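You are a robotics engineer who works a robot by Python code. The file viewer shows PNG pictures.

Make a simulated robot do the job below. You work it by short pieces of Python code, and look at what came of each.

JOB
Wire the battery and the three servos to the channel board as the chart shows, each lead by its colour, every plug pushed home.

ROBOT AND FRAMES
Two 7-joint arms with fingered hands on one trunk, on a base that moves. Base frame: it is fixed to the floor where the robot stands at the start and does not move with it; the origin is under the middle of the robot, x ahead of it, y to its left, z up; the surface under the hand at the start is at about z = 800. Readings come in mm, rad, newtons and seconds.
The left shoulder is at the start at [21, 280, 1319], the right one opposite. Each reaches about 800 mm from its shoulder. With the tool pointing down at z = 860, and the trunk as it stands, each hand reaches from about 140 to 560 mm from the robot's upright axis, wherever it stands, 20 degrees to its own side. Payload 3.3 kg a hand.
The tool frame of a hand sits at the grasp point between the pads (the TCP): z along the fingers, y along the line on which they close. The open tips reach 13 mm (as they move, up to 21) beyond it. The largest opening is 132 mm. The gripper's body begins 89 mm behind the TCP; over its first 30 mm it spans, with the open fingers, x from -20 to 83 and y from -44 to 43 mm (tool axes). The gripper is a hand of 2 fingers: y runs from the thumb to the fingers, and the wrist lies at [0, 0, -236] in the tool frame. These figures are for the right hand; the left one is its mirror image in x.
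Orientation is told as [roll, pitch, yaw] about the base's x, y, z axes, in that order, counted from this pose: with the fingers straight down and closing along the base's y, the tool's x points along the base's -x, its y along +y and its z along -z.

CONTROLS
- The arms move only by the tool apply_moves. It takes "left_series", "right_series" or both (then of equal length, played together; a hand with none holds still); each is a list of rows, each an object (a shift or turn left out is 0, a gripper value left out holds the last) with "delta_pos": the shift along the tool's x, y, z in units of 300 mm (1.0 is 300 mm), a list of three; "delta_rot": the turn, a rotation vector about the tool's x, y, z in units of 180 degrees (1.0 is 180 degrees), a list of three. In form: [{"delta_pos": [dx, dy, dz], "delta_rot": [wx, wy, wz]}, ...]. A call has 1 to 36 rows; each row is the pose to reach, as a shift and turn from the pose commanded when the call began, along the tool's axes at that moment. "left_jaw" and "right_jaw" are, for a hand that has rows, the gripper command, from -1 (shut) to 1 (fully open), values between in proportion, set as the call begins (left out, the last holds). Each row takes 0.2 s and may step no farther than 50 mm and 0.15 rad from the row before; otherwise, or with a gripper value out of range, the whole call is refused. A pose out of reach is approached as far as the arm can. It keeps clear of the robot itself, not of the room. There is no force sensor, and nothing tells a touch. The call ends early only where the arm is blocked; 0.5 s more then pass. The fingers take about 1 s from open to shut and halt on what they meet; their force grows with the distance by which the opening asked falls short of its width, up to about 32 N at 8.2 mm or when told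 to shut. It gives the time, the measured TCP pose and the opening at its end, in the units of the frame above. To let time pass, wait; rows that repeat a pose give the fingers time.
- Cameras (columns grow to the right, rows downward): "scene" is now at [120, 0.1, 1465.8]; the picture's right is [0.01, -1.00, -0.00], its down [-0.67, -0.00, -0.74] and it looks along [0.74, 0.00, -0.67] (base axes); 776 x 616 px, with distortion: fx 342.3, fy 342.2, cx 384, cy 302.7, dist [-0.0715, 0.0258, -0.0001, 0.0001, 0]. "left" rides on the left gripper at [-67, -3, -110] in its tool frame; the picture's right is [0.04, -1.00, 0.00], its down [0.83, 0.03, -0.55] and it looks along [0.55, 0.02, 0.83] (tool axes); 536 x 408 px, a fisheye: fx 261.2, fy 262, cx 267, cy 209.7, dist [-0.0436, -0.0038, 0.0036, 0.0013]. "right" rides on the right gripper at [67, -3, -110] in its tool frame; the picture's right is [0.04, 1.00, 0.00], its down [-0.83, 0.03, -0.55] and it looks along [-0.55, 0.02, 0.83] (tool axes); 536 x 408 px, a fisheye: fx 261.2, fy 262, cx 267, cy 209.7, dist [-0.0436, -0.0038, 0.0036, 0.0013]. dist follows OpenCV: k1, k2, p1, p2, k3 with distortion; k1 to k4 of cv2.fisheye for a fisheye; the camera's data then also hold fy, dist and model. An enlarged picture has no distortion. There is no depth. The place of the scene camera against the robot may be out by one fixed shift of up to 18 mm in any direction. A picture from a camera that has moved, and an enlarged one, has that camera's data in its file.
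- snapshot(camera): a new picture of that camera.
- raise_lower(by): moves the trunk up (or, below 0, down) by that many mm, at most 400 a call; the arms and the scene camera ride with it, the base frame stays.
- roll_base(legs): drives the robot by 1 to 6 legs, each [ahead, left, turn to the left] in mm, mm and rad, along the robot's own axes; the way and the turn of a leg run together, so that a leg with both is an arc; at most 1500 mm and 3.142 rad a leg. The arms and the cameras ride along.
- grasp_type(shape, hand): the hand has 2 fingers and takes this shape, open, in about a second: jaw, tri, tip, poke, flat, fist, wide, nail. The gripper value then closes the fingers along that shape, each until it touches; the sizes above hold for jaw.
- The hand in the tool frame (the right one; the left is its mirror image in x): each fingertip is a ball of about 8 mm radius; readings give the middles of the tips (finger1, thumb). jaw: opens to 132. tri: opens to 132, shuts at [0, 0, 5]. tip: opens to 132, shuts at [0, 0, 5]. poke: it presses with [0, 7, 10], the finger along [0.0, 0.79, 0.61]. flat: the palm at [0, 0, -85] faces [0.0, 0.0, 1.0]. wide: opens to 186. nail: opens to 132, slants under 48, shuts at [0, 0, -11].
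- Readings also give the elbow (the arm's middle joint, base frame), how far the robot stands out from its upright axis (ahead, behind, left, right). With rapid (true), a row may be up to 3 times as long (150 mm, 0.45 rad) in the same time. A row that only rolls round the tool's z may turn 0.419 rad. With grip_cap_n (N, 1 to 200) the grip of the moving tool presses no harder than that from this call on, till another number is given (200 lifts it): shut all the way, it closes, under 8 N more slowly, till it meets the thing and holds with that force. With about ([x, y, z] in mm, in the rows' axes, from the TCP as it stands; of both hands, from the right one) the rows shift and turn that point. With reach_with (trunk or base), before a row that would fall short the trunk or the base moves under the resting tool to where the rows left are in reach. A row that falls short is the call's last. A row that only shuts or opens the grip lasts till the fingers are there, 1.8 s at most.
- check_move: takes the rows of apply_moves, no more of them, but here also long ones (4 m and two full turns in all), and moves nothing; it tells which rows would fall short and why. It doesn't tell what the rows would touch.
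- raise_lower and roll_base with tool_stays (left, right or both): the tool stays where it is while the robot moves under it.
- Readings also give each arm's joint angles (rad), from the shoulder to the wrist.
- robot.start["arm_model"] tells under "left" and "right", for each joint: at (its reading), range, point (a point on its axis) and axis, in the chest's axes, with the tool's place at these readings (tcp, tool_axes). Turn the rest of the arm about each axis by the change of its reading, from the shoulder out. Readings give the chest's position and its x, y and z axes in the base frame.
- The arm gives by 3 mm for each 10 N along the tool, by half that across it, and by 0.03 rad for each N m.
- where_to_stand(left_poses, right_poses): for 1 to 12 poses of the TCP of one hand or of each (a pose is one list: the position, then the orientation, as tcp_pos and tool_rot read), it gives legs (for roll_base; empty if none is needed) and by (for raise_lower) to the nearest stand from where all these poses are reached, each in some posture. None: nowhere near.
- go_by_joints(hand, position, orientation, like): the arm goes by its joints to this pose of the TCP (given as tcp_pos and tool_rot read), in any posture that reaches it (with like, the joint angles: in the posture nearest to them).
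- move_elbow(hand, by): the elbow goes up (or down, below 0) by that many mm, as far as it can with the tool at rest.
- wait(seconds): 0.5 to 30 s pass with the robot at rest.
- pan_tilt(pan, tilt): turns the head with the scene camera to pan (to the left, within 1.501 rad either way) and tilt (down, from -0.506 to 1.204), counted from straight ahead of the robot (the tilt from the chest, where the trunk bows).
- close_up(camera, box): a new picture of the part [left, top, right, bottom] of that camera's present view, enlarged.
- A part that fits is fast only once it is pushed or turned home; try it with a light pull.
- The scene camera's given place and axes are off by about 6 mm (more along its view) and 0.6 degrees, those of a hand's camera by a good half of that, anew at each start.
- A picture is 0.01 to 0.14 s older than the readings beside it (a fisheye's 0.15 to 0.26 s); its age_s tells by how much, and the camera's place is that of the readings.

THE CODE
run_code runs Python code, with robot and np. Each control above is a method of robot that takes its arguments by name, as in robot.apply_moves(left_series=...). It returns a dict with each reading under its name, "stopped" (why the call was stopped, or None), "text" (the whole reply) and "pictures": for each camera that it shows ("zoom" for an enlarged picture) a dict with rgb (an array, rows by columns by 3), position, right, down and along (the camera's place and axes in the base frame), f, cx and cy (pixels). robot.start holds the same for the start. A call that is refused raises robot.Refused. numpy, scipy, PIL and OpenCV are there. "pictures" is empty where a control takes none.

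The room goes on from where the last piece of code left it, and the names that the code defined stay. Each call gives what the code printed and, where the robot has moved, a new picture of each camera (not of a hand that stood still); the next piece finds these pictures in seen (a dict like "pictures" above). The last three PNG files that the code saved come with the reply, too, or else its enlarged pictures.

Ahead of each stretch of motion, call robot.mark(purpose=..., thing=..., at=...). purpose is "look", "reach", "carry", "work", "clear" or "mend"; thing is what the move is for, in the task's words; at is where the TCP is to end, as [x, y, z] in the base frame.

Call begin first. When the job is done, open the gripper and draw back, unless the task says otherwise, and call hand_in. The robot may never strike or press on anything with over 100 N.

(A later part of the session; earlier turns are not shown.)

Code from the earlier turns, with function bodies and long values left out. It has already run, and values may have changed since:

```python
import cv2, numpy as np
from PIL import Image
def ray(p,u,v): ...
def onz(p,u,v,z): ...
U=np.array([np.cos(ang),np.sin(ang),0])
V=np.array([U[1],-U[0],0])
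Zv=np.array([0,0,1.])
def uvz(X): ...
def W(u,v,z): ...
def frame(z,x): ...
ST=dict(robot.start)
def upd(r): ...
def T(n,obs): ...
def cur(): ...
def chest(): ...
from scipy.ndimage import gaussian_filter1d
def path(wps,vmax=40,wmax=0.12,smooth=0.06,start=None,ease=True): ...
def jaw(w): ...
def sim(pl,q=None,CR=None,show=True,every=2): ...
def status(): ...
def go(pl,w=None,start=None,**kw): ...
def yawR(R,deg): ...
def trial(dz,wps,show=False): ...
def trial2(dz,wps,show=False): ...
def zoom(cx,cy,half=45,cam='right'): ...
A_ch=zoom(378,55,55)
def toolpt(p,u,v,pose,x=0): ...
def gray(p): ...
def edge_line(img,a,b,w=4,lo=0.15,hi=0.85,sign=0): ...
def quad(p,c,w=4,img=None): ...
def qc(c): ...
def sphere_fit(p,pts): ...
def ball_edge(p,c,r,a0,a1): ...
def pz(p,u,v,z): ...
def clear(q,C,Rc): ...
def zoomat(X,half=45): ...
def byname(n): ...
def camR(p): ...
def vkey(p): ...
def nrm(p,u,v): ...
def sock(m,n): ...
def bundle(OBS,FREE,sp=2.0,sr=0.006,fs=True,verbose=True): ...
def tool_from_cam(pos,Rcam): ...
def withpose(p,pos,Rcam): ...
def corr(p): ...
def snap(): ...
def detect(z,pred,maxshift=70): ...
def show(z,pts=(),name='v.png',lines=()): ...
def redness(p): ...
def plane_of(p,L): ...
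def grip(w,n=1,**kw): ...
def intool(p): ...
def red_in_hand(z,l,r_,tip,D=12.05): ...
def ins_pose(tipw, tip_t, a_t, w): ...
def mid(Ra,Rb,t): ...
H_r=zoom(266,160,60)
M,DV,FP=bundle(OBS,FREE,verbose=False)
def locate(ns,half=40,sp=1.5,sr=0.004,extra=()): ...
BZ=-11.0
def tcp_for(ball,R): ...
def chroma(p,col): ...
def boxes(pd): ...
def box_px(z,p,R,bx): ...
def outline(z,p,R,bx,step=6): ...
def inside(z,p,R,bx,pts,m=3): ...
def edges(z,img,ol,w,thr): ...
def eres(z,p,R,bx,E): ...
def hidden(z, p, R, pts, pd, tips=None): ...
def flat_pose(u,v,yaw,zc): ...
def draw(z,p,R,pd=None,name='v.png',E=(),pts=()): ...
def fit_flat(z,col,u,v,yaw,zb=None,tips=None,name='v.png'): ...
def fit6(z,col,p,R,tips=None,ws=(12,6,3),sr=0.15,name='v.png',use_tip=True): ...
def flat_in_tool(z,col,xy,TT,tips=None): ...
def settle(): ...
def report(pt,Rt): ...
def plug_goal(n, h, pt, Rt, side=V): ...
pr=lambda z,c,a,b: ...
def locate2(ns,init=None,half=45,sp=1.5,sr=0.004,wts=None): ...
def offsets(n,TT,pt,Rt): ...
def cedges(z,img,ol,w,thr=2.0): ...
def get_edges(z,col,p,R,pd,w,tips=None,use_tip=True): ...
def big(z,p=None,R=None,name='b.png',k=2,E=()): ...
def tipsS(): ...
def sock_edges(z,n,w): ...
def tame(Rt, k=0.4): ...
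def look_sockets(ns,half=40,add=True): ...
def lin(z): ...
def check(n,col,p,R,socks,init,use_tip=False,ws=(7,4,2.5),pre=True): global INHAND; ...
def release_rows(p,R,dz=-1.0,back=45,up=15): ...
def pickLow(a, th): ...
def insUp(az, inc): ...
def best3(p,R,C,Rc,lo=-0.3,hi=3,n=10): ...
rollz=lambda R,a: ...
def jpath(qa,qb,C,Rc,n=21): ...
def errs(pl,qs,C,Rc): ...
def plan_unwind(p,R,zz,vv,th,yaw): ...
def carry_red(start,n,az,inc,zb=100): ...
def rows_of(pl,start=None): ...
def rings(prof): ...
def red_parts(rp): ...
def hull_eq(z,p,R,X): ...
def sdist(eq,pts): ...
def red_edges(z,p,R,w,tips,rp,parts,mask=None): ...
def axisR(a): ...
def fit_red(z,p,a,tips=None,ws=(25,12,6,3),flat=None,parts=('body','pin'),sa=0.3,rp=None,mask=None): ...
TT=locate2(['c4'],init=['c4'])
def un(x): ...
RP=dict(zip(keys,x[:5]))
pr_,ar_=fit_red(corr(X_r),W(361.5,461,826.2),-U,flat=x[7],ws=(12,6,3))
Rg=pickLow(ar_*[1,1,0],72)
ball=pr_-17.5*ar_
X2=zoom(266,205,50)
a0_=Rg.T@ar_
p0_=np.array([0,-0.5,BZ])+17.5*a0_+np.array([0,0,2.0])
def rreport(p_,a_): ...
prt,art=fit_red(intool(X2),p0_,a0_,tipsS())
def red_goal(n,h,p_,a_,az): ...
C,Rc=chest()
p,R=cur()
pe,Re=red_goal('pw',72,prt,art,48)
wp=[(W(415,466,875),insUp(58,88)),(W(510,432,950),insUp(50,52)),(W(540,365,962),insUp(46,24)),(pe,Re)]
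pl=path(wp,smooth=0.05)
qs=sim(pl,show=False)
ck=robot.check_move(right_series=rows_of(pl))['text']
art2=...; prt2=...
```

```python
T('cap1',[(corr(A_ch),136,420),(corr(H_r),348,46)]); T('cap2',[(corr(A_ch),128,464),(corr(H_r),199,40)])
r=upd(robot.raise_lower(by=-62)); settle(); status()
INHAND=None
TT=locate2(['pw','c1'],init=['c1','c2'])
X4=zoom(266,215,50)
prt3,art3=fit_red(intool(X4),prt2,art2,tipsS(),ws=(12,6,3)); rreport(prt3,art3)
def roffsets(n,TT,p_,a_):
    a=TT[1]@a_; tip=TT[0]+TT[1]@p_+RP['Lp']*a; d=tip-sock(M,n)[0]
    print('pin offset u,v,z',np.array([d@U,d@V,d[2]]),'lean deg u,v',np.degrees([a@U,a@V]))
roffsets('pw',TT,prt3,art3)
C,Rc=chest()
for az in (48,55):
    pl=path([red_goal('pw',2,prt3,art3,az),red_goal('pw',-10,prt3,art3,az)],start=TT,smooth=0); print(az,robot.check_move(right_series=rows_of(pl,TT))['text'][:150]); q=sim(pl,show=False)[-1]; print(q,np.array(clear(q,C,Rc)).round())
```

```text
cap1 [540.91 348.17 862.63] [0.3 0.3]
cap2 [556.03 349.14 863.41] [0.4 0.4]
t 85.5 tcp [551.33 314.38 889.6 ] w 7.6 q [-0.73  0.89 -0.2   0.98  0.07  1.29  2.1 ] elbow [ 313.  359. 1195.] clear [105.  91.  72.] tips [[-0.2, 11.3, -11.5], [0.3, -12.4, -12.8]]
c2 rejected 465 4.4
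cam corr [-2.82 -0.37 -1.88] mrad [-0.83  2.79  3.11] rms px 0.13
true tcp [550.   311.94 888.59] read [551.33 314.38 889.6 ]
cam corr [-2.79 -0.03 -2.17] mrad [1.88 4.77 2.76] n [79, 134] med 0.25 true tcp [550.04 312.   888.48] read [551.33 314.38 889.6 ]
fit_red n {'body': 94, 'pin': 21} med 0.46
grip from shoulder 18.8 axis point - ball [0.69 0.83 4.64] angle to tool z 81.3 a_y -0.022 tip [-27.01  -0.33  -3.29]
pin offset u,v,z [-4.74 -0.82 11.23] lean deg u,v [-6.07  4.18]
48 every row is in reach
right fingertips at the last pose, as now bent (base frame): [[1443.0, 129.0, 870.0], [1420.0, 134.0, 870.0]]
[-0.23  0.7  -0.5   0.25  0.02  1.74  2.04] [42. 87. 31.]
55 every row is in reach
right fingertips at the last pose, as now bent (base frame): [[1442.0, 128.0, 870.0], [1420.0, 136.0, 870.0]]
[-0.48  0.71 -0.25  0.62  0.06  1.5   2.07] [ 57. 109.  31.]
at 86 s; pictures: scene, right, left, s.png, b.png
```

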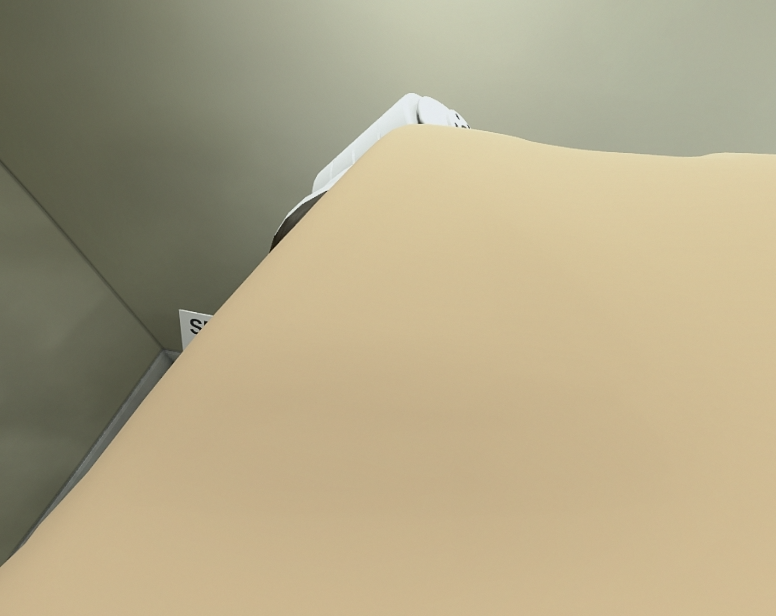

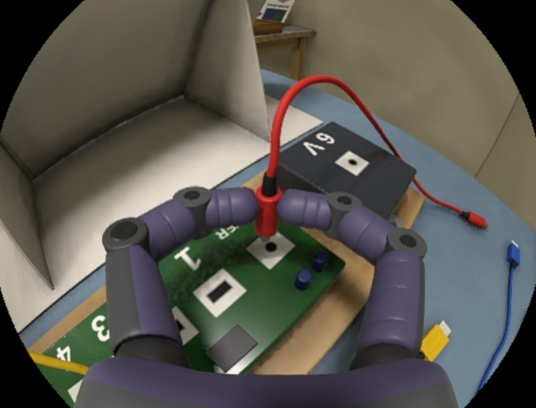

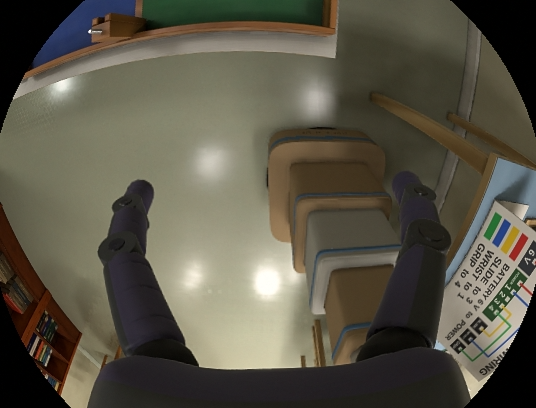

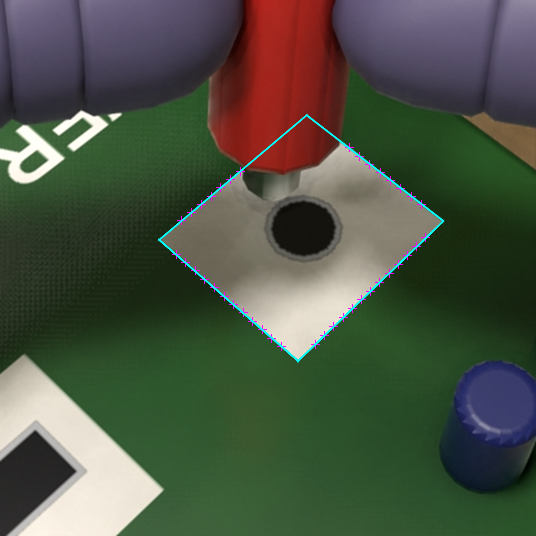

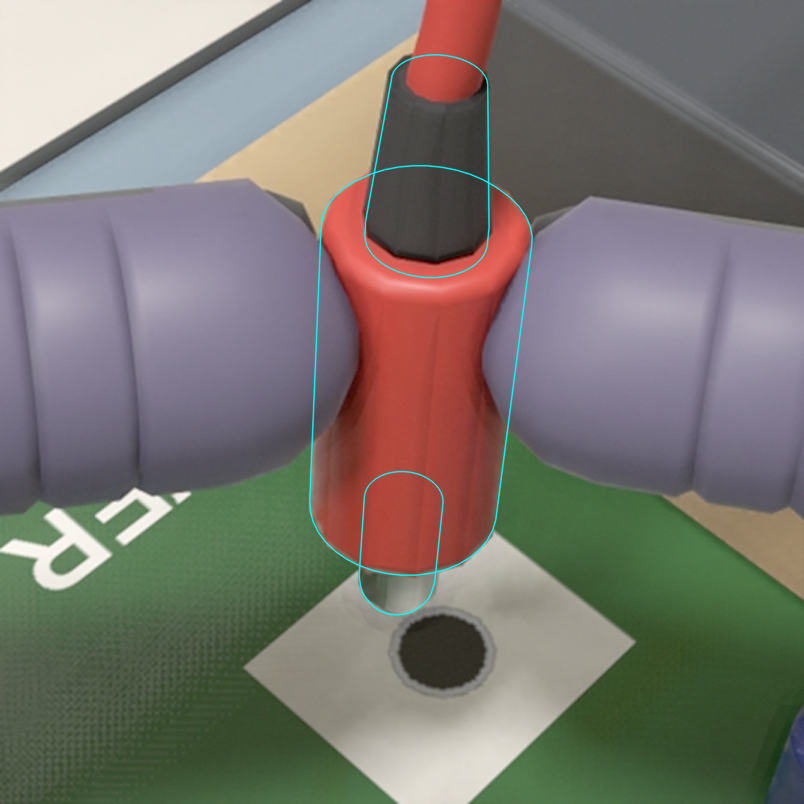

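```python
pl=path([red_goal('pw',2.0,prt3,art3,54)],start=TT,vmax=5,wmax=0.06,ease=False); print(len(pl))
r=go(pl,start=TT); settle(); status()
TT=locate2(['c1','pw'],init=['c1'])
X5=zoom(266,215,50)
prt4,art4=fit_red(intool(X5),prt3,art3,tipsS(),ws=(7,4,2.5)); rreport(prt4,art4); roffsets('pw',TT,prt4,art4)
```

```text
3
t 86.8 tcp [553.42 317.41 881.2 ] w 7.6 q [-0.56  0.74 -0.21  0.71  0.06  1.48  2.08] elbow [ 320.  325. 1154.] clear [ 67. 104.  44.] tips [[-0.2, 11.3, -11.5], [0.3, -12.4, -12.8]]
t 87.3 tcp [553.42 317.41 881.1 ] w 7.6 q [-0.56  0.74 -0.21  0.71  0.06  1.48  2.08] elbow [ 320.  325. 1154.] clear [ 68. 103.  44.] tips [[-0.2, 11.3, -11.5], [0.3, -12.4, -12.8]]
cam corr [-1.92 -0.01 -1.83] mrad [-0.45  2.91  4.53] rms px 0.15
true tcp [553.33 314.85 879.85] read [553.42 317.41 881.1 ]
cam corr [-1.87  0.08 -2.05] mrad [1.38 4.08 4.29] n [155, 78] med 0.18 true tcp [553.38 314.79 879.75] read [553.42 317.41 881.1 ]
fit_red n {'body': 94, 'pin': 22} med 0.43
grip from shoulder 19.0 axis point - ball [0.67 0.9  5.12] angle to tool z 82.3 a_y -0.021 tip [-27.25  -0.24  -3.27]
pin offset u,v,z [ 0.96 -0.39  1.09] lean deg u,v [-0.57  0.66]
at 87 s; pictures: scene, right, s.png, b.png
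```

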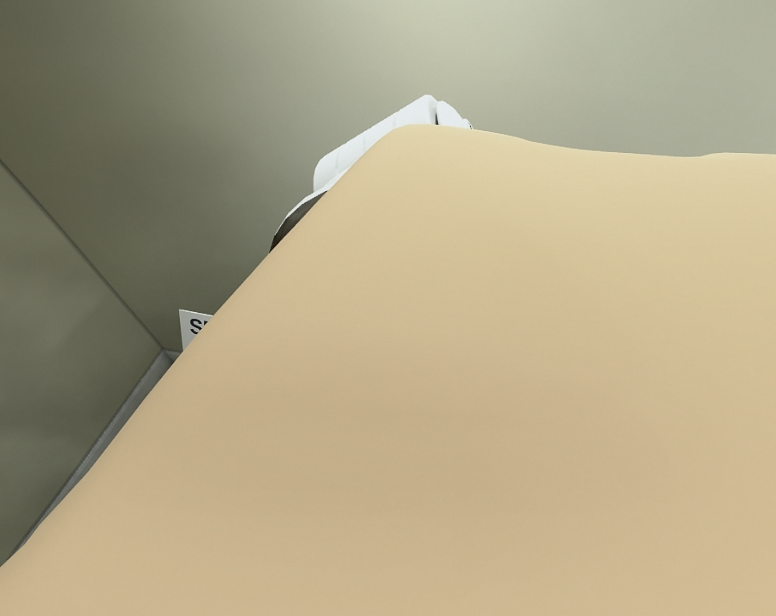

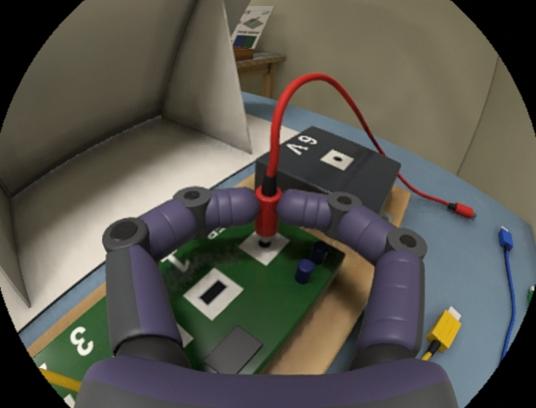

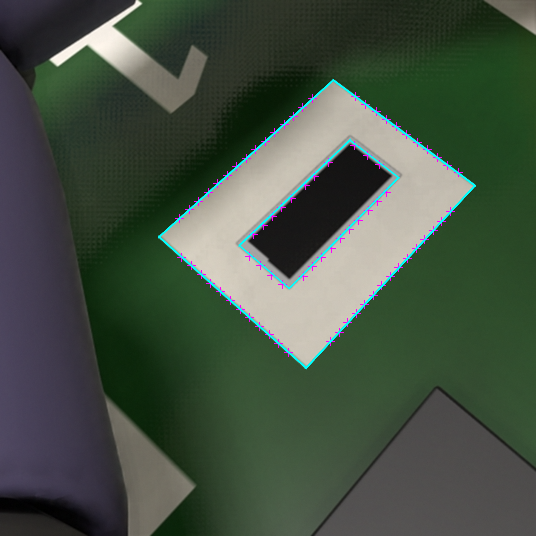

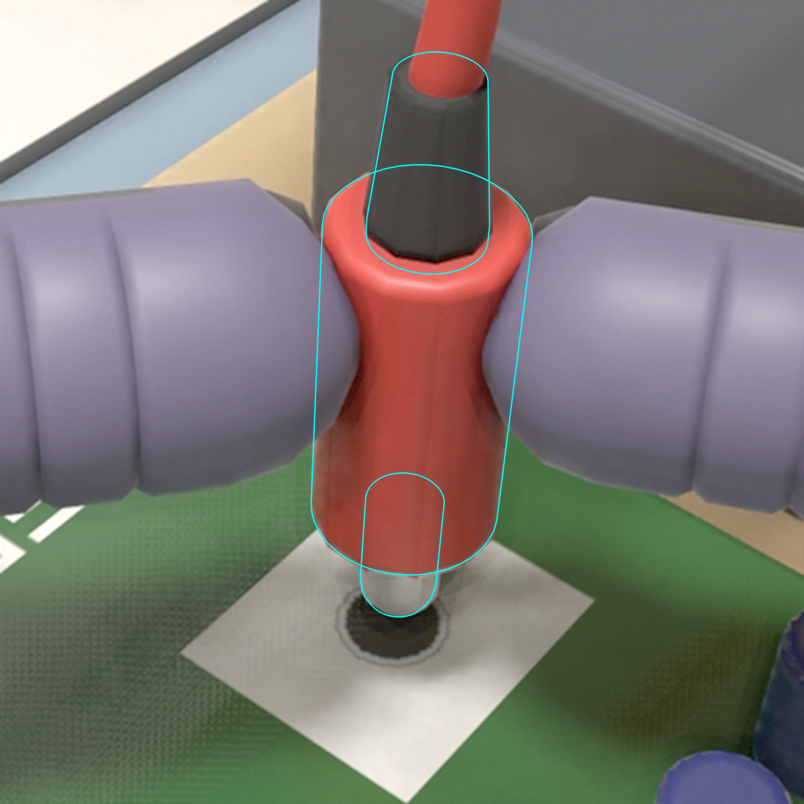

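```python
robot.mark(purpose='work',thing='red lead plug into POWER',at=[float(x) for x in TT[0]-10*Zv])
d=-0.6*U+0.15*V
pl=[(TT[0]+d-k*Zv,TT[1]) for k in (0.6,2.2,4.2,6.2)]
r=go(pl,start=TT); settle()
TT=locate2(['c1'],init=['c1'])
X6=zoom(266,215,50)
prt5,art5=fit_red(intool(X6),prt4,art4,tipsS(),ws=(12,7,4,2.5),parts=('body',)); rreport(prt5,art5); roffsets('pw',TT,prt5,art5)
```

```text
t 88.4 tcp [552.26 318.09 875.5 ] w 7.5 q [-0.51  0.73 -0.24  0.64  0.06  1.51  2.06] elbow [ 329.  323. 1147.] clear [ 62. 103.  38.] tips [[-0.2, 11.3, -11.5], [0.3, -12.4, -12.8]]
cam corr [-2.65  0.44 -0.56] mrad [-0.66  6.07  4.22] rms px 0.16
true tcp [552.43 314.88 874.  ] read [552.18 318.04 875.4 ]
cam corr [-2.48  0.66 -0.46] mrad [-0.24  8.5   4.81] n [161] med 0.27 true tcp [552.43 314.91 874.04] read [552.18 318.04 875.4 ]
fit_red n {'body': 95} med 0.47
grip from shoulder 16.5 axis point - ball [0.56 0.65 6.73] angle to tool z 85.2 a_y -0.004 tip [-25.1   -0.01  -3.27]
pin offset u,v,z [ 0.3  -0.29 -2.46] lean deg u,v [-2.51  3.16]
at 89 s; pictures: scene, right, s.png, b.png
```

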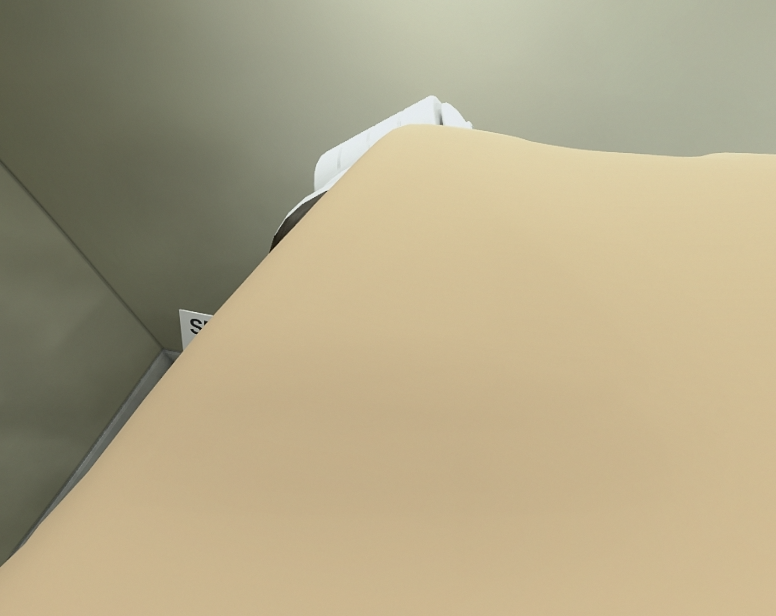

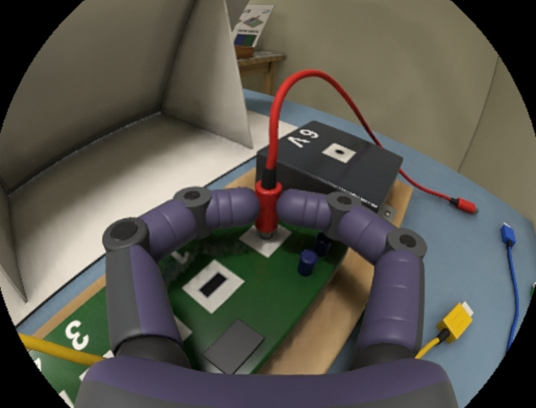

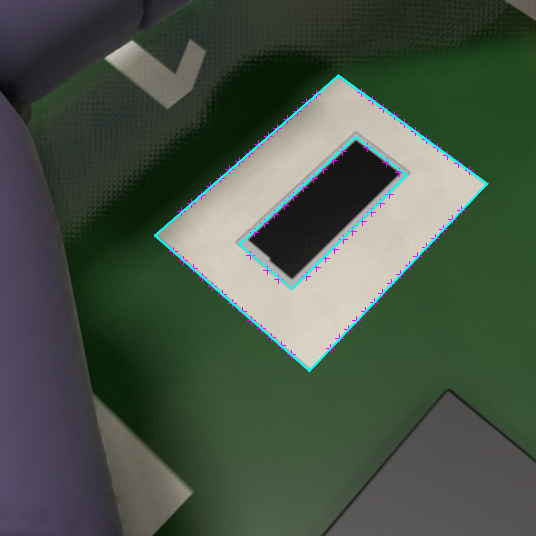

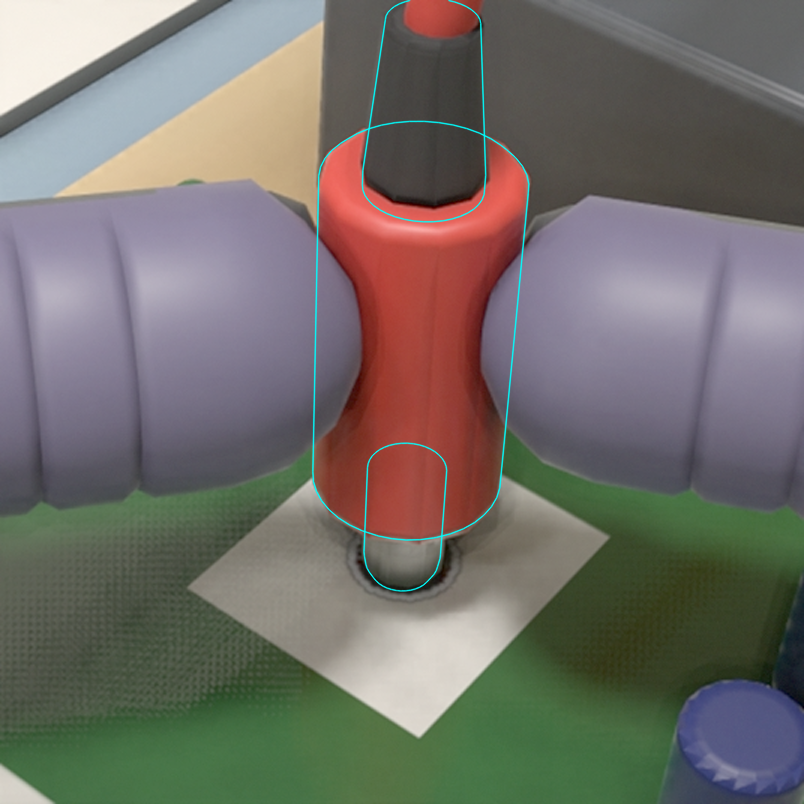

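```python
a=TT[1]@art5; d=np.array([a[0],a[1],0])*22; print(d@U,d@V)
pl=[(TT[0]+d*0.5,TT[1]),(TT[0]+d*0.8,TT[1])]+[(TT[0]+d*0.8-k*Zv,TT[1]) for k in (1.2,2.6,4.0)]
r=go(pl,start=TT,w=0,grip_cap_n=24); settle()
TT=locate2(['c1'],init=['c1'])
X7=zoom(266,215,50)
prt6,art6=fit_red(intool(X7),prt5,art5,tipsS(),ws=(12,7,4,2.5),parts=('body',)); rreport(prt6,art6); roffsets('pw',TT,prt6,art6)
```

```text
-0.9645910942283505 1.2116176983760834
t 90.2 tcp [551.9  318.46 872.6 ] w 4.9 q [-0.47  0.72 -0.26  0.57  0.05  1.56  2.06] elbow [ 335.  319. 1139.] clear [ 55. 102.  35.] tips [[-0.2, 11.3, -11.5], [0.6, -12.1, -10.9]]
cam corr [-2.36 -0.98 -1.51] mrad [-0.17  4.5   5.35] rms px 0.13
true tcp [551.02 316.05 871.26] read [551.93 318.59 872.5 ]
cam corr [-2.03 -0.81 -1.51] mrad [-0.06  7.9   6.27] n [168] med 0.27 true tcp [551.08 315.99 871.14] read [551.93 318.59 872.5 ]
fit_red n {'body': 97} med 0.59
grip from shoulder 16.2 axis point - ball [0.62 0.18 6.52] angle to tool z 84.6 a_y 0.006 tip [-24.7   -0.08  -2.28]
pin offset u,v,z [-0.24  0.09 -5.13] lean deg u,v [-1.64  3.17]
at 91 s; pictures: scene, s.png, b.png
```

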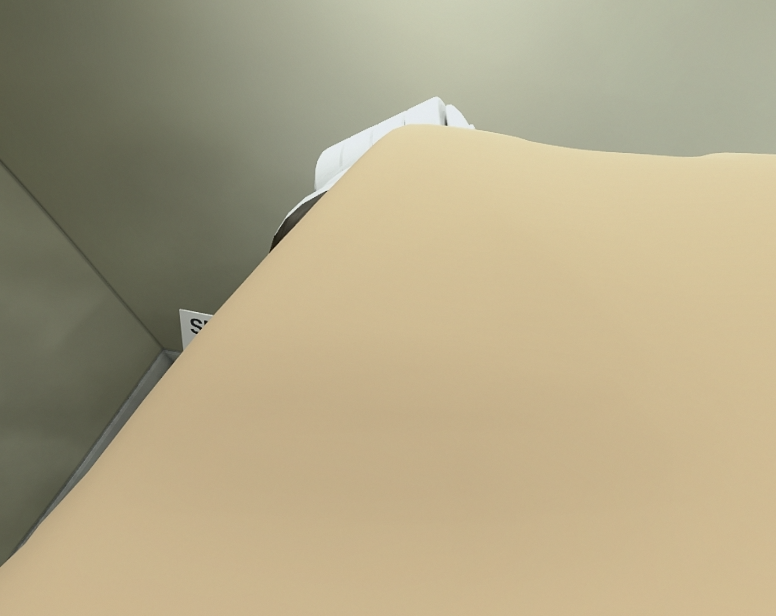

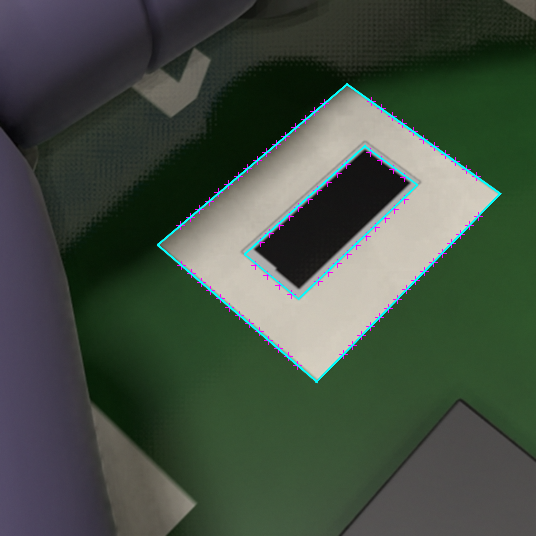

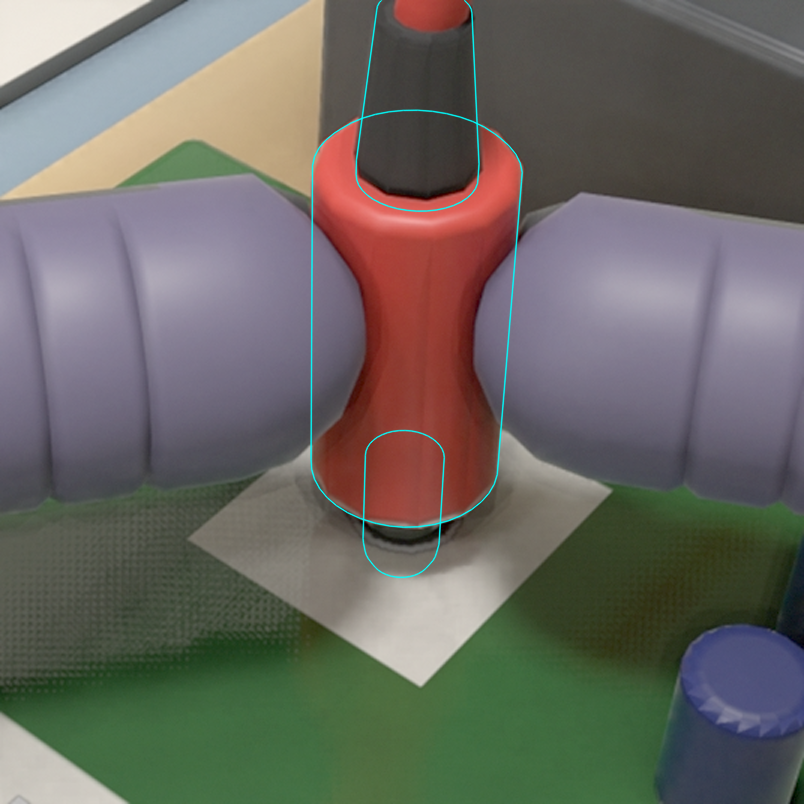

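```python
full=snap()
for uv_ in [(338,200),(406,243),(197,196),(127,236)]:
    o,d=ray(intool(full),*uv_); print((o+d*(10-o[0])/d[0]).round(1))
for s in (1,-1):
    for l in ([0,12*s,-11],[0,20*s,-12],[0,29*s,-13],[0,38*s,-25],[0,47*s,-40]):
        X=uvz(TT[0]+TT[1]@np.array(l)); print(l,X.round(1),[round(np.hypot(*(X[:2]-c)),1) for c in ((540.9,348.2),(556,349.1))])
z=zoom(330,235,60); big(z,name='b.png',k=1.5)
```

```text
[ 10.   29.4 -19.3]
[ 10.   50.4 -47.5]
[ 10. -30. -20.]
[ 10.  -50.4 -48.3]
[0, 12, -11] [549.4 332.1 873.1] [np.float64(18.2), np.float64(18.3)]
[0, 20, -12] [553.3 339.1 873.4] [np.float64(15.4), np.float64(10.4)]
[0, 29, -13] [557.9 346.9 873.7] [np.float64(17.0), np.float64(2.9)]
[0, 38, -25] [553.6 361.2 875.7] [np.float64(18.2), np.float64(12.3)]
[0, 47, -40] [547.  377.2 878.2] [np.float64(29.6), np.float64(29.5)]
[0, -12, -11] [535.2 312.7 872.5] [np.float64(35.9), np.float64(41.9)]
[0, -20, -12] [529.7 306.9 872.5] [np.float64(42.8), np.float64(49.8)]
[0, -29, -13] [523.5 300.2 872.4] [np.float64(51.0), np.float64(58.7)]
[0, -38, -25] [508.6 300.  874. ] [np.float64(58.1), np.float64(68.3)]
[0, -47, -40] [491.3 301.4 876.1] [np.float64(68.2), np.float64(80.4)]
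at 91 s; pictures: b.png
```

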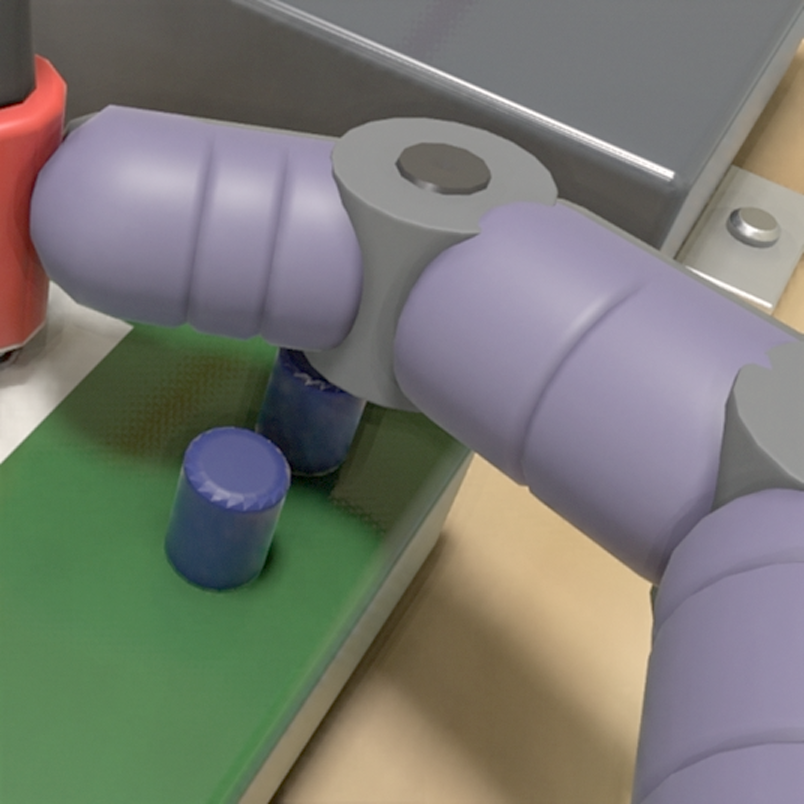

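```python
w_=-(TT[1][:,2]*[1,1,0]); w_/=np.linalg.norm(w_)
pl=[(TT[0]+1.4*Zv,TT[1]),(TT[0]+1.6*Zv,TT[1]),(TT[0]+4*Zv-0.5*w_,TT[1]),(TT[0]+7.1*Zv-1.5*w_,TT[1])]
r=go(pl,start=TT,w=17); settle()
TT=locate2(['c1'],init=['c1'])
X8=zoom(266,215,50)
prt7,art7=fit_red(intool(X8),prt6+5.5*art6-[0,0,1.5],art6,tipsS(),ws=(25,12,7,4,2.5),parts=('body',)); rreport(prt7,art7); roffsets('pw',TT,prt7,art7)
```

```text
t 91.9 tcp [552.97 317.36 877.  ] w 18.0 q [-0.53  0.73 -0.22  0.68  0.05  1.5   2.07] elbow [ 322.  325. 1148.] clear [ 64. 104.  40.] tips [[-0.2, 17.4, -10.8], [0.1, -17.7, -11.1]]
cam corr [-1.95  0.2  -2.2 ] mrad [-0.16  3.67  2.05] rms px 0.13
true tcp [552.51 315.48 876.87] read [552.83 317.39 877.  ]
cam corr [-1.63  0.44 -2.1 ] mrad [-0.19  7.13  2.88] n [159] med 0.28 true tcp [552.55 315.5  876.83] read [552.83 317.39 877.  ]
fit_red n {'body': 156} med 0.28
grip from shoulder 22.1 axis point - ball [0.59 0.38 5.24] angle to tool z 83.6 a_y 0.0 tip [-30.52  -0.61  -2.68]
pin offset u,v,z [-0.07  0.07 -5.14] lean deg u,v [-1.1   2.46]
at 92 s; pictures: scene, right, s.png, b.png
```

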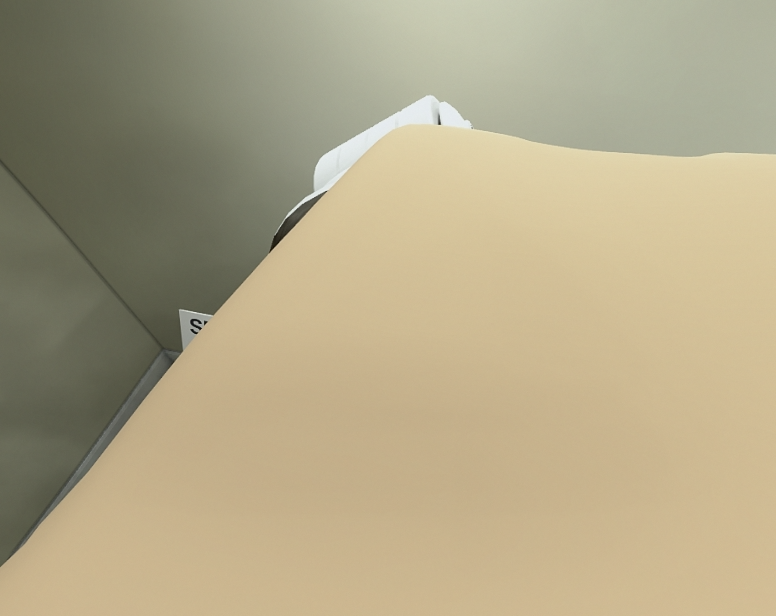

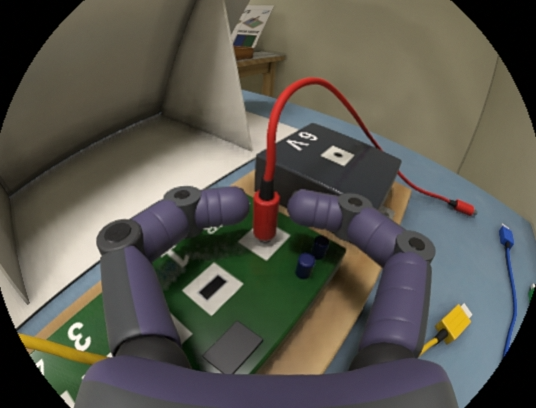

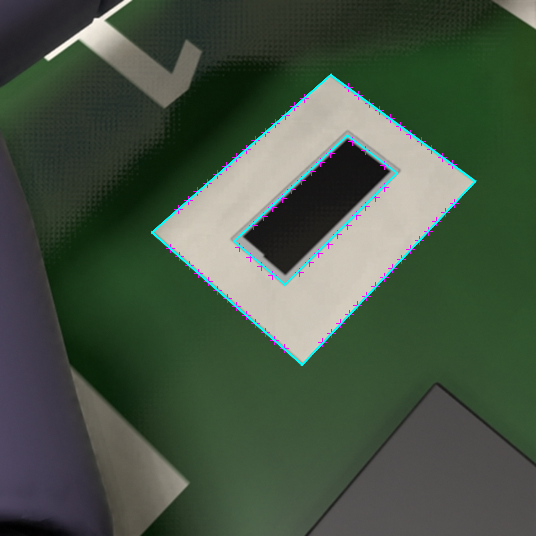

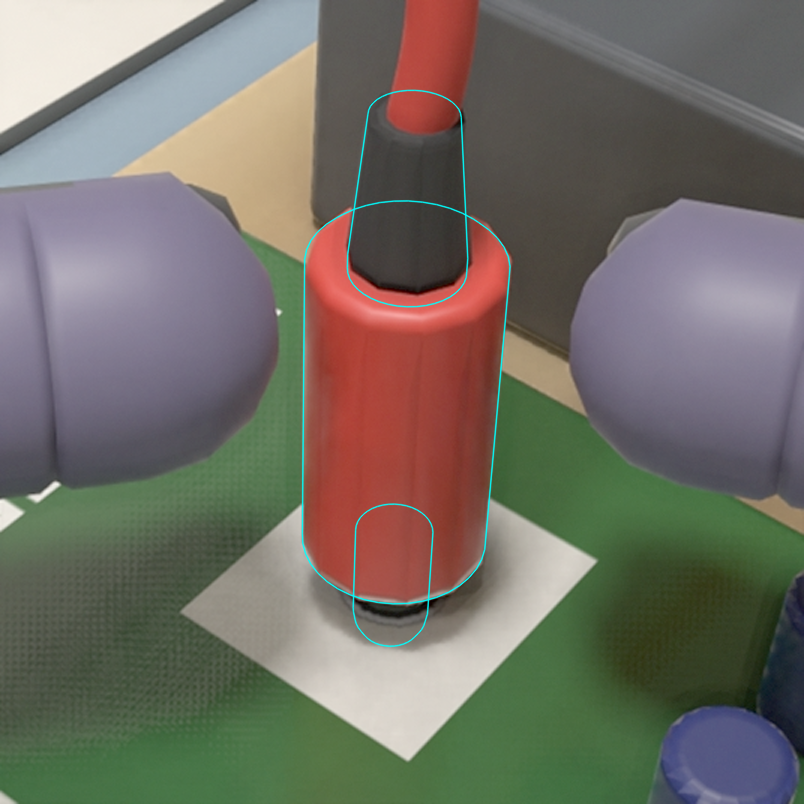

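```python
d=-0.8*w_
pl=[(TT[0]+d,TT[1])]*4+[(TT[0]+d*0.5-k*Zv,TT[1]) for k in (1.5,3.5,5.5,7,7.8)]
r=go(pl,start=TT,w=0,grip_cap_n=26); settle()
TT=locate2(['c1'],init=['c1'])
X9=zoom(266,215,50)
prt8,art8=fit_red(intool(X9),prt7,art7,tipsS(),ws=(25,12,7,4,2.5),parts=('body',)); rreport(prt8,art8); roffsets('pw',TT,prt8,art8)
```

```text
t 95.0 tcp [553.22 319.19 872.5 ] w 4.9 q [-0.47  0.72 -0.26  0.58  0.05  1.55  2.06] elbow [ 331.  322. 1141.] clear [ 58. 103.  36.] tips [[0.6, 10.8, -10.2], [0.2, -11.8, -11.6]]
cam corr [-2.79 -0.93 -1.29] mrad [0.39 4.58 3.52] rms px 0.15
true tcp [553.37 314.65 871.77] read [553.22 319.19 872.4 ]
cam corr [-2.29 -0.62 -1.15] mrad [-0.08  9.6   5.  ] n [165] med 0.26 true tcp [553.43 314.64 871.67] read [553.22 319.19 872.4 ]
fit_red n {'body': 91} med 0.29
grip from shoulder 21.4 axis point - ball [-0.08  0.93  6.52] angle to tool z 90.4 a_y -0.036 tip [-30.67  -0.67  -4.59]
pin offset u,v,z [ -0.66   0.25 -10.19] lean deg u,v [-7.57  4.65]
at 96 s; pictures: scene, right, s.png, b.png
```

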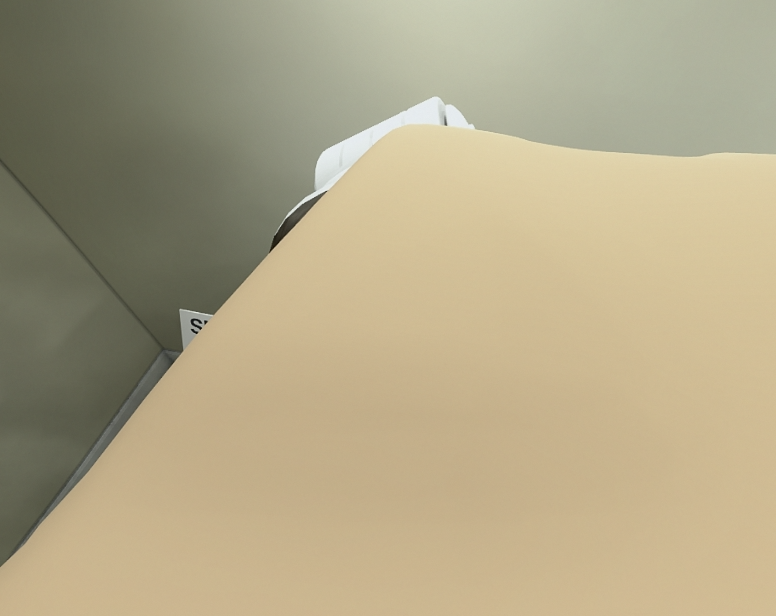

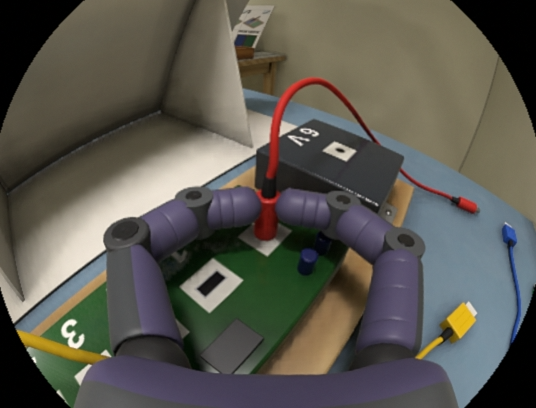

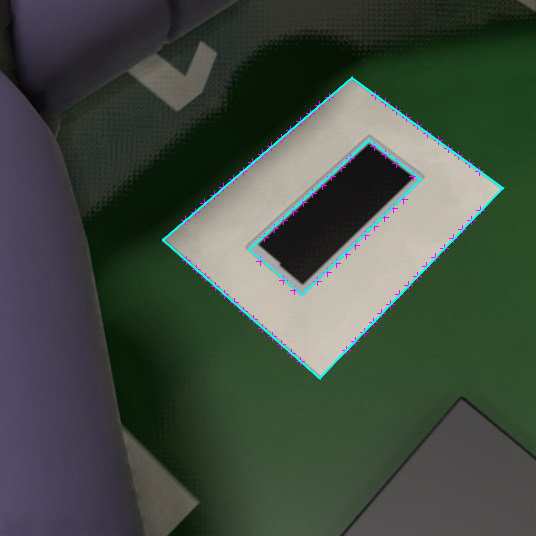

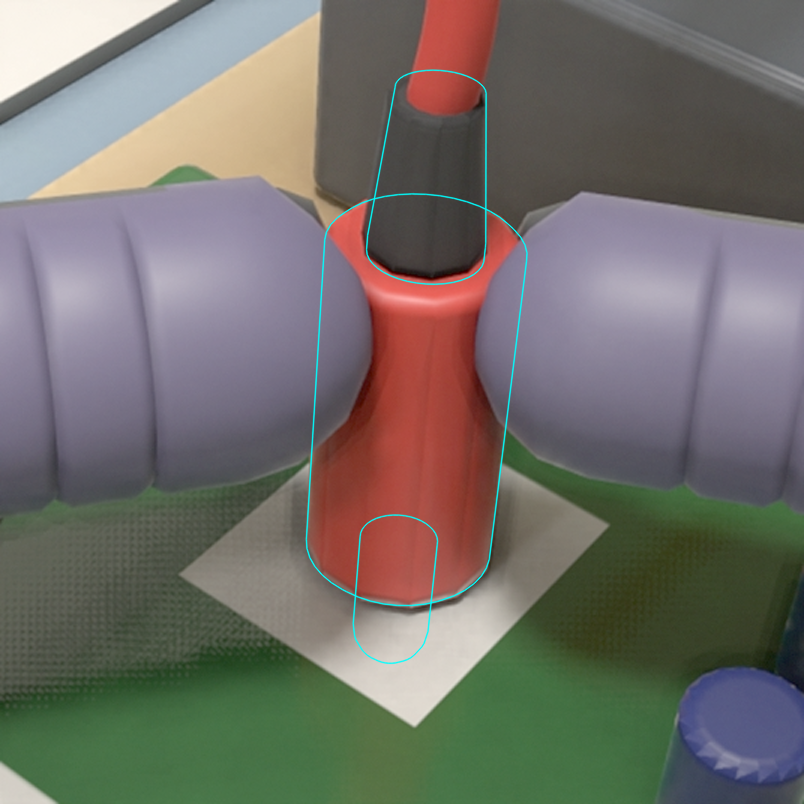

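```python
T0=TT
r=go([(TT[0]+k*Zv+0.5*w_,TT[1]) for k in (2.5,4.3,4.3,3.2)],start=TT)
robot.mark(purpose='clear',thing='red lead plug in POWER',at=[float(x) for x in TT[0]+30*w_+25*Zv])
p,R=cur()
r=go([(p,R),(p,R),(p+3*w_+2*Zv,R),(p+14*w_+9*Zv,R),(p+26*w_+18*Zv,R)],w=22); settle()
TT=locate2(['c1','bat'],init=['c1','bat'])
def seated_red(n):
    c=sock(M,n)[0]; z=corr(zoomat(c+12*Zv,45)); p_,a_=fit_red(z,c,-Zv,ws=(7,4,2.5),parts=('body',),sa=0.01); d=p_-c
    print(n,'shoulder above socket',np.array([d@U,d@V,d[2]]),'lean',np.degrees([a_@U,a_@V])); return z
z=seated_red('pw')
```

```text
t 96.6 tcp [552.26 318.45 872.7 ] w 4.3 q [-0.49  0.72 -0.25  0.61  0.05  1.53  2.05] elbow [ 330.  321. 1144.] clear [ 58. 105.  35.] tips [[0.6, 10.8, -10.2], [0.2, -11.8, -11.6]]
t 98.9 tcp [532.45 333.36 890.3 ] w 20.2 q [-0.59  0.75 -0.17  0.67  0.04  1.55  2.06] elbow [ 314.  329. 1158.] clear [73. 88. 54.] tips [[0.1, 18.7, -10.4], [0.0, -19.3, -10.4]]
cam corr [-3.15 -1.07 -1.35] mrad [-0.3   3.4   4.91] rms px 0.1
true tcp [531.62 331.01 890.13] read [532.39 333.09 890.2 ]
cam corr [-3.12 -1.16 -1.24] mrad [-0.86  3.93  4.26] n [134, 49] med 0.31 true tcp [531.63 330.99 890.17] read [532.39 333.09 890.2 ]
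fit_red n {'body': 146} med 0.26
pw shoulder above socket [-0.9  0.7  0.4] lean [-5.42  4.8 ]
at 99 s; pictures: scene, right, s.png, b.png
```

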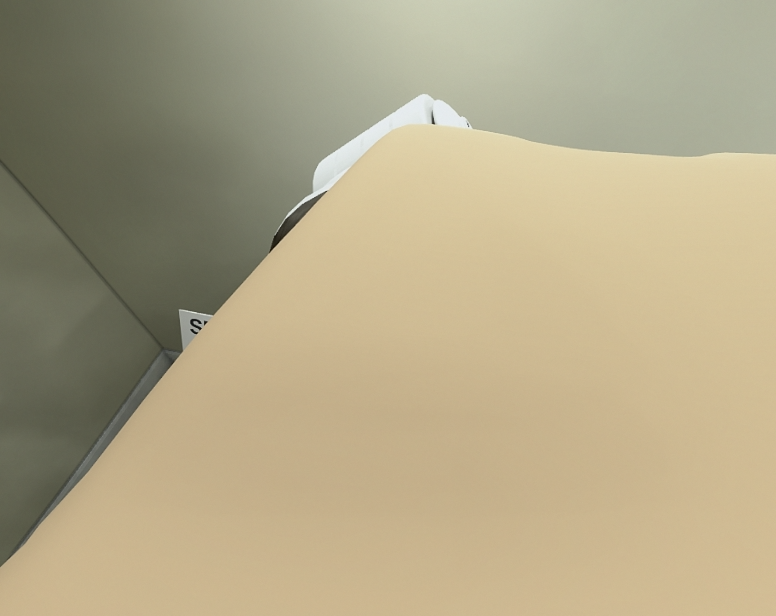

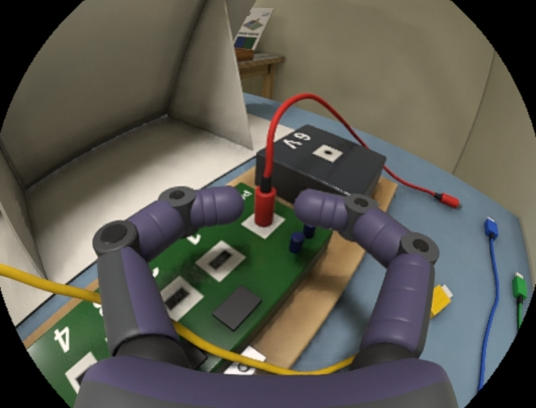

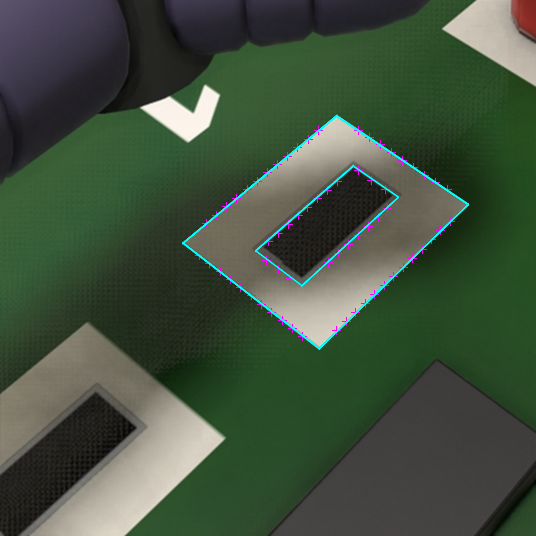

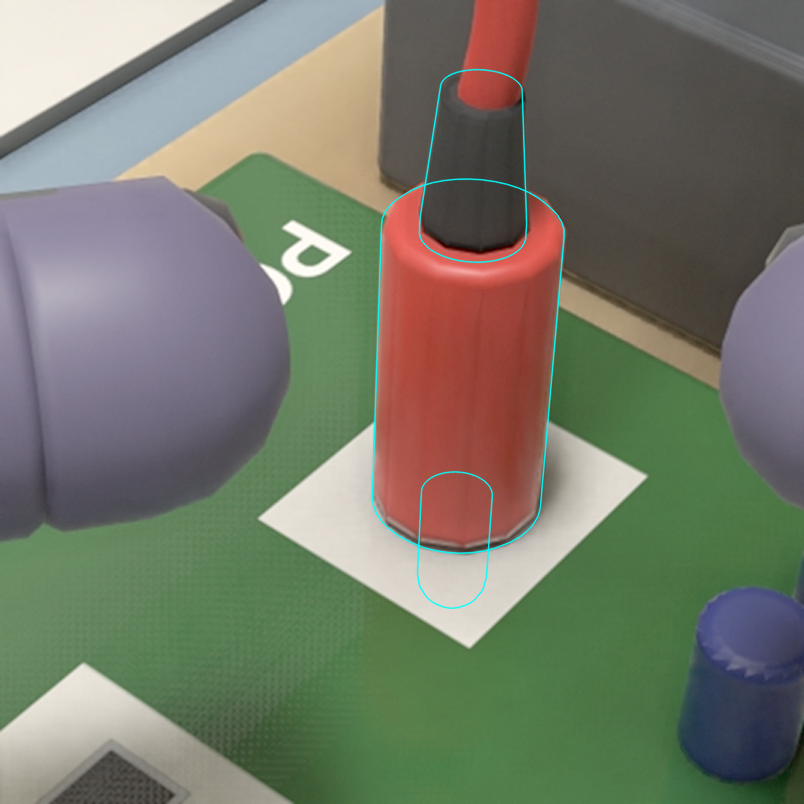

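```python
def h_on_cyl(z,px,c,r):
    o,d=ray(z,*px); oc=(o-c)[:2]; dh=np.linalg.norm(d[:2]); t=(-(oc@d[:2])/dh-r)/dh; return (o+t*d-c)[2]
c=sock(M,'pw')[0]; Z8=corr(X8)
def vedge(z,x,y0,y1,ch=0):
    v=gaussian_filter1d(z['rgb'][:,int(x)-3:int(x)+4,ch].astype(float).mean(1),1); g=np.abs(np.gradient(v)); k=y0+g[y0:y1].argmax(); s=np.arange(k-2,k+3); return (x,s@g[s]/g[s].sum())
for nm,zz,f in (('5.1 deep',Z8,[(275,188,200),(276,82,95),(265,395,408)]),('now',z,[(320,160,172),(326,66,78),(309,355,368)])):
    a,b,e=[vedge(zz,*t) for t in f]; print(nm,np.round([a[1],b[1],e[1]],1),'relief base',h_on_cyl(zz,a,c,3.6).round(2),'cable entry',h_on_cyl(zz,b,c,2.0).round(2),'front rim',h_on_cyl(zz,e,c,5.9).round(2))
Image.fromarray(cv2.resize(z['rgb'][290:400,230:390],None,fx=5,fy=5,interpolation=cv2.INTER_CUBIC)).save('b.png')
```

```text
5.1 deep [196.1  88.8 402.7] relief base 29.33 cable entry 39.56 front rim 4.78
now [169.   72.8 364.1] relief base 26.01 cable entry 36.31 front rim 0.94
at 99 s; pictures: b.png
```

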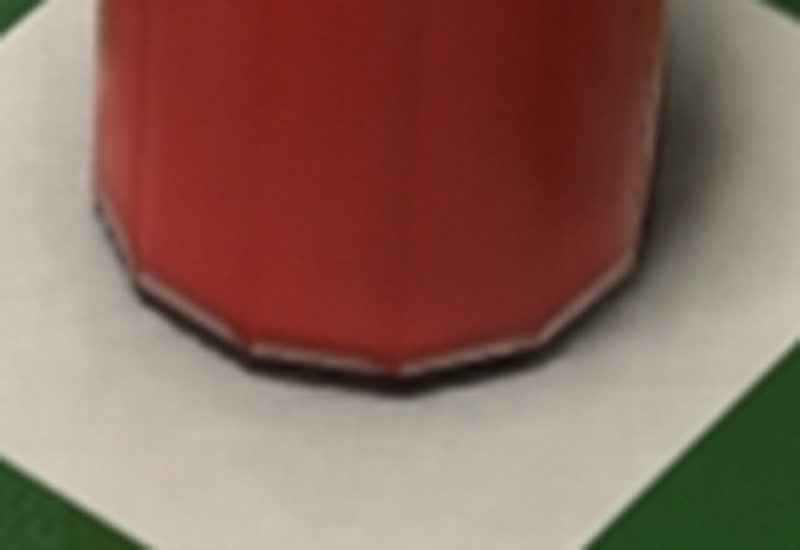

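```python
zA=corr(zoom(445,198,40)); full=corr(snap())
print(pz(full,459,204,826),pz(full,444,199,826),pz(full,420,190,822),pz(full,400,176,822),'yellow',pz(full,443,297,826),'blue',pz(full,490,225,826),'green',pz(full,521,283,826))
big(zA,k=1.5)
```

```text
[741.54 469.17 826.  ] [732.75 446.06 826.  ] [730.85 413.13 822.  ] [739.61 383.28 822.  ] yellow [590.57 461.68 826.  ] blue [737.63 522.44 826.  ] green [666.1  573.86 826.  ]
at 99 s; pictures: b.png
```

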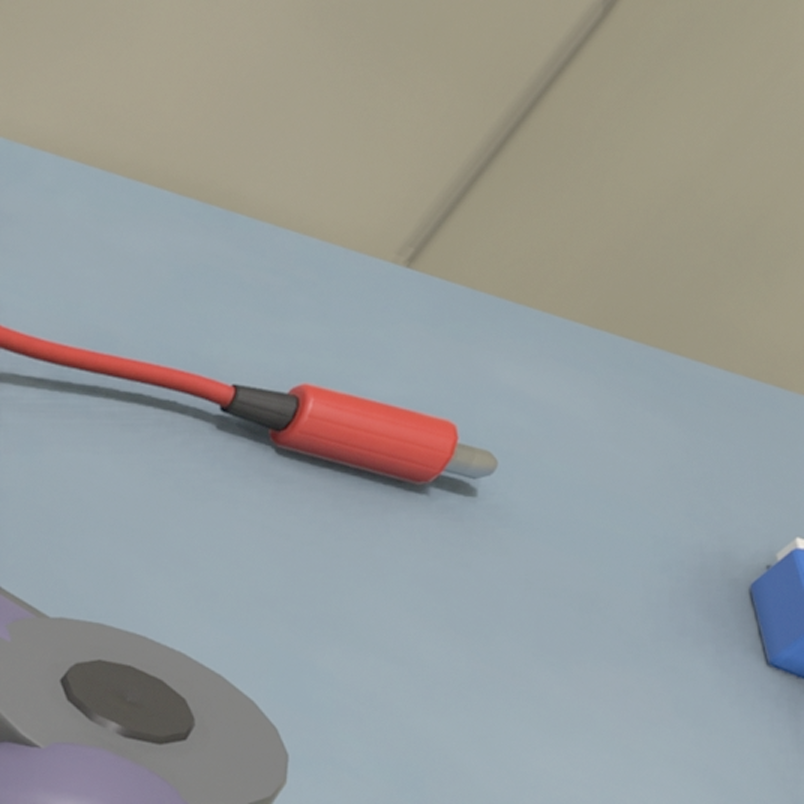

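```python
p1=onz(zA,447/1.5,455/1.5,826); p0_=onz(zA,290/1.5,415/1.5,826); a_=(p1-p0_)/np.linalg.norm(p1-p0_)
pA,aA=fit_red(zA,p1,a_,flat=826.0,ws=(12,7,4)); print(uvz(pA),np.degrees(np.arctan2(aA@V,aA@U)),aA[2])
aA=aA*[1,1,0]/np.linalg.norm(aA[:2]); C,Rc=chest(); p,R=cur()
a_n=np.array([-np.sin(np.radians(82)),0,np.cos(np.radians(82))]); p_n=np.array([0,-0.3,BZ+5])+19*a_n
for ddz in (0,-30,-55):
    Cz=C+ddz*Zv; Rg=pickLow(aA,76); ball=pA-19*aA+2*Zv
    print(ddz,'pick',best3(tcp_for(ball,Rg),Rg,Cz,Rc,0,3),[(az,best3(*red_goal('bat',-9,p_n,a_n,az),Cz,Rc,1,3)[0]) for az in (35,40,45,50)])
```

```text
fit_red n {'body': 76, 'pin': 18} med 0.49
[704.34 455.65 842.05] 74.94078845069798 -0.001991983403528565
0 pick (0.7, array([ 1.06,  1.13, -1.87,  1.18, -0.76, -0.18,  1.5 ])) [(35, -1.0), (40, -1.0), (45, -1.0), (50, 0.44)]
-30 pick (0.63, array([ 1.18,  1.19, -1.92,  1.29, -0.83, -0.2 ,  1.53])) [(35, -1.0), (40, 0.4), (45, 0.44), (50, 0.44)]
-55 pick (0.57, array([ 1.29,  1.24, -1.96,  1.37, -0.9 , -0.21,  1.54])) [(35, 0.39), (40, 0.41), (45, 0.41), (50, 0.4)]
at 99 s; pictures: b.png
```

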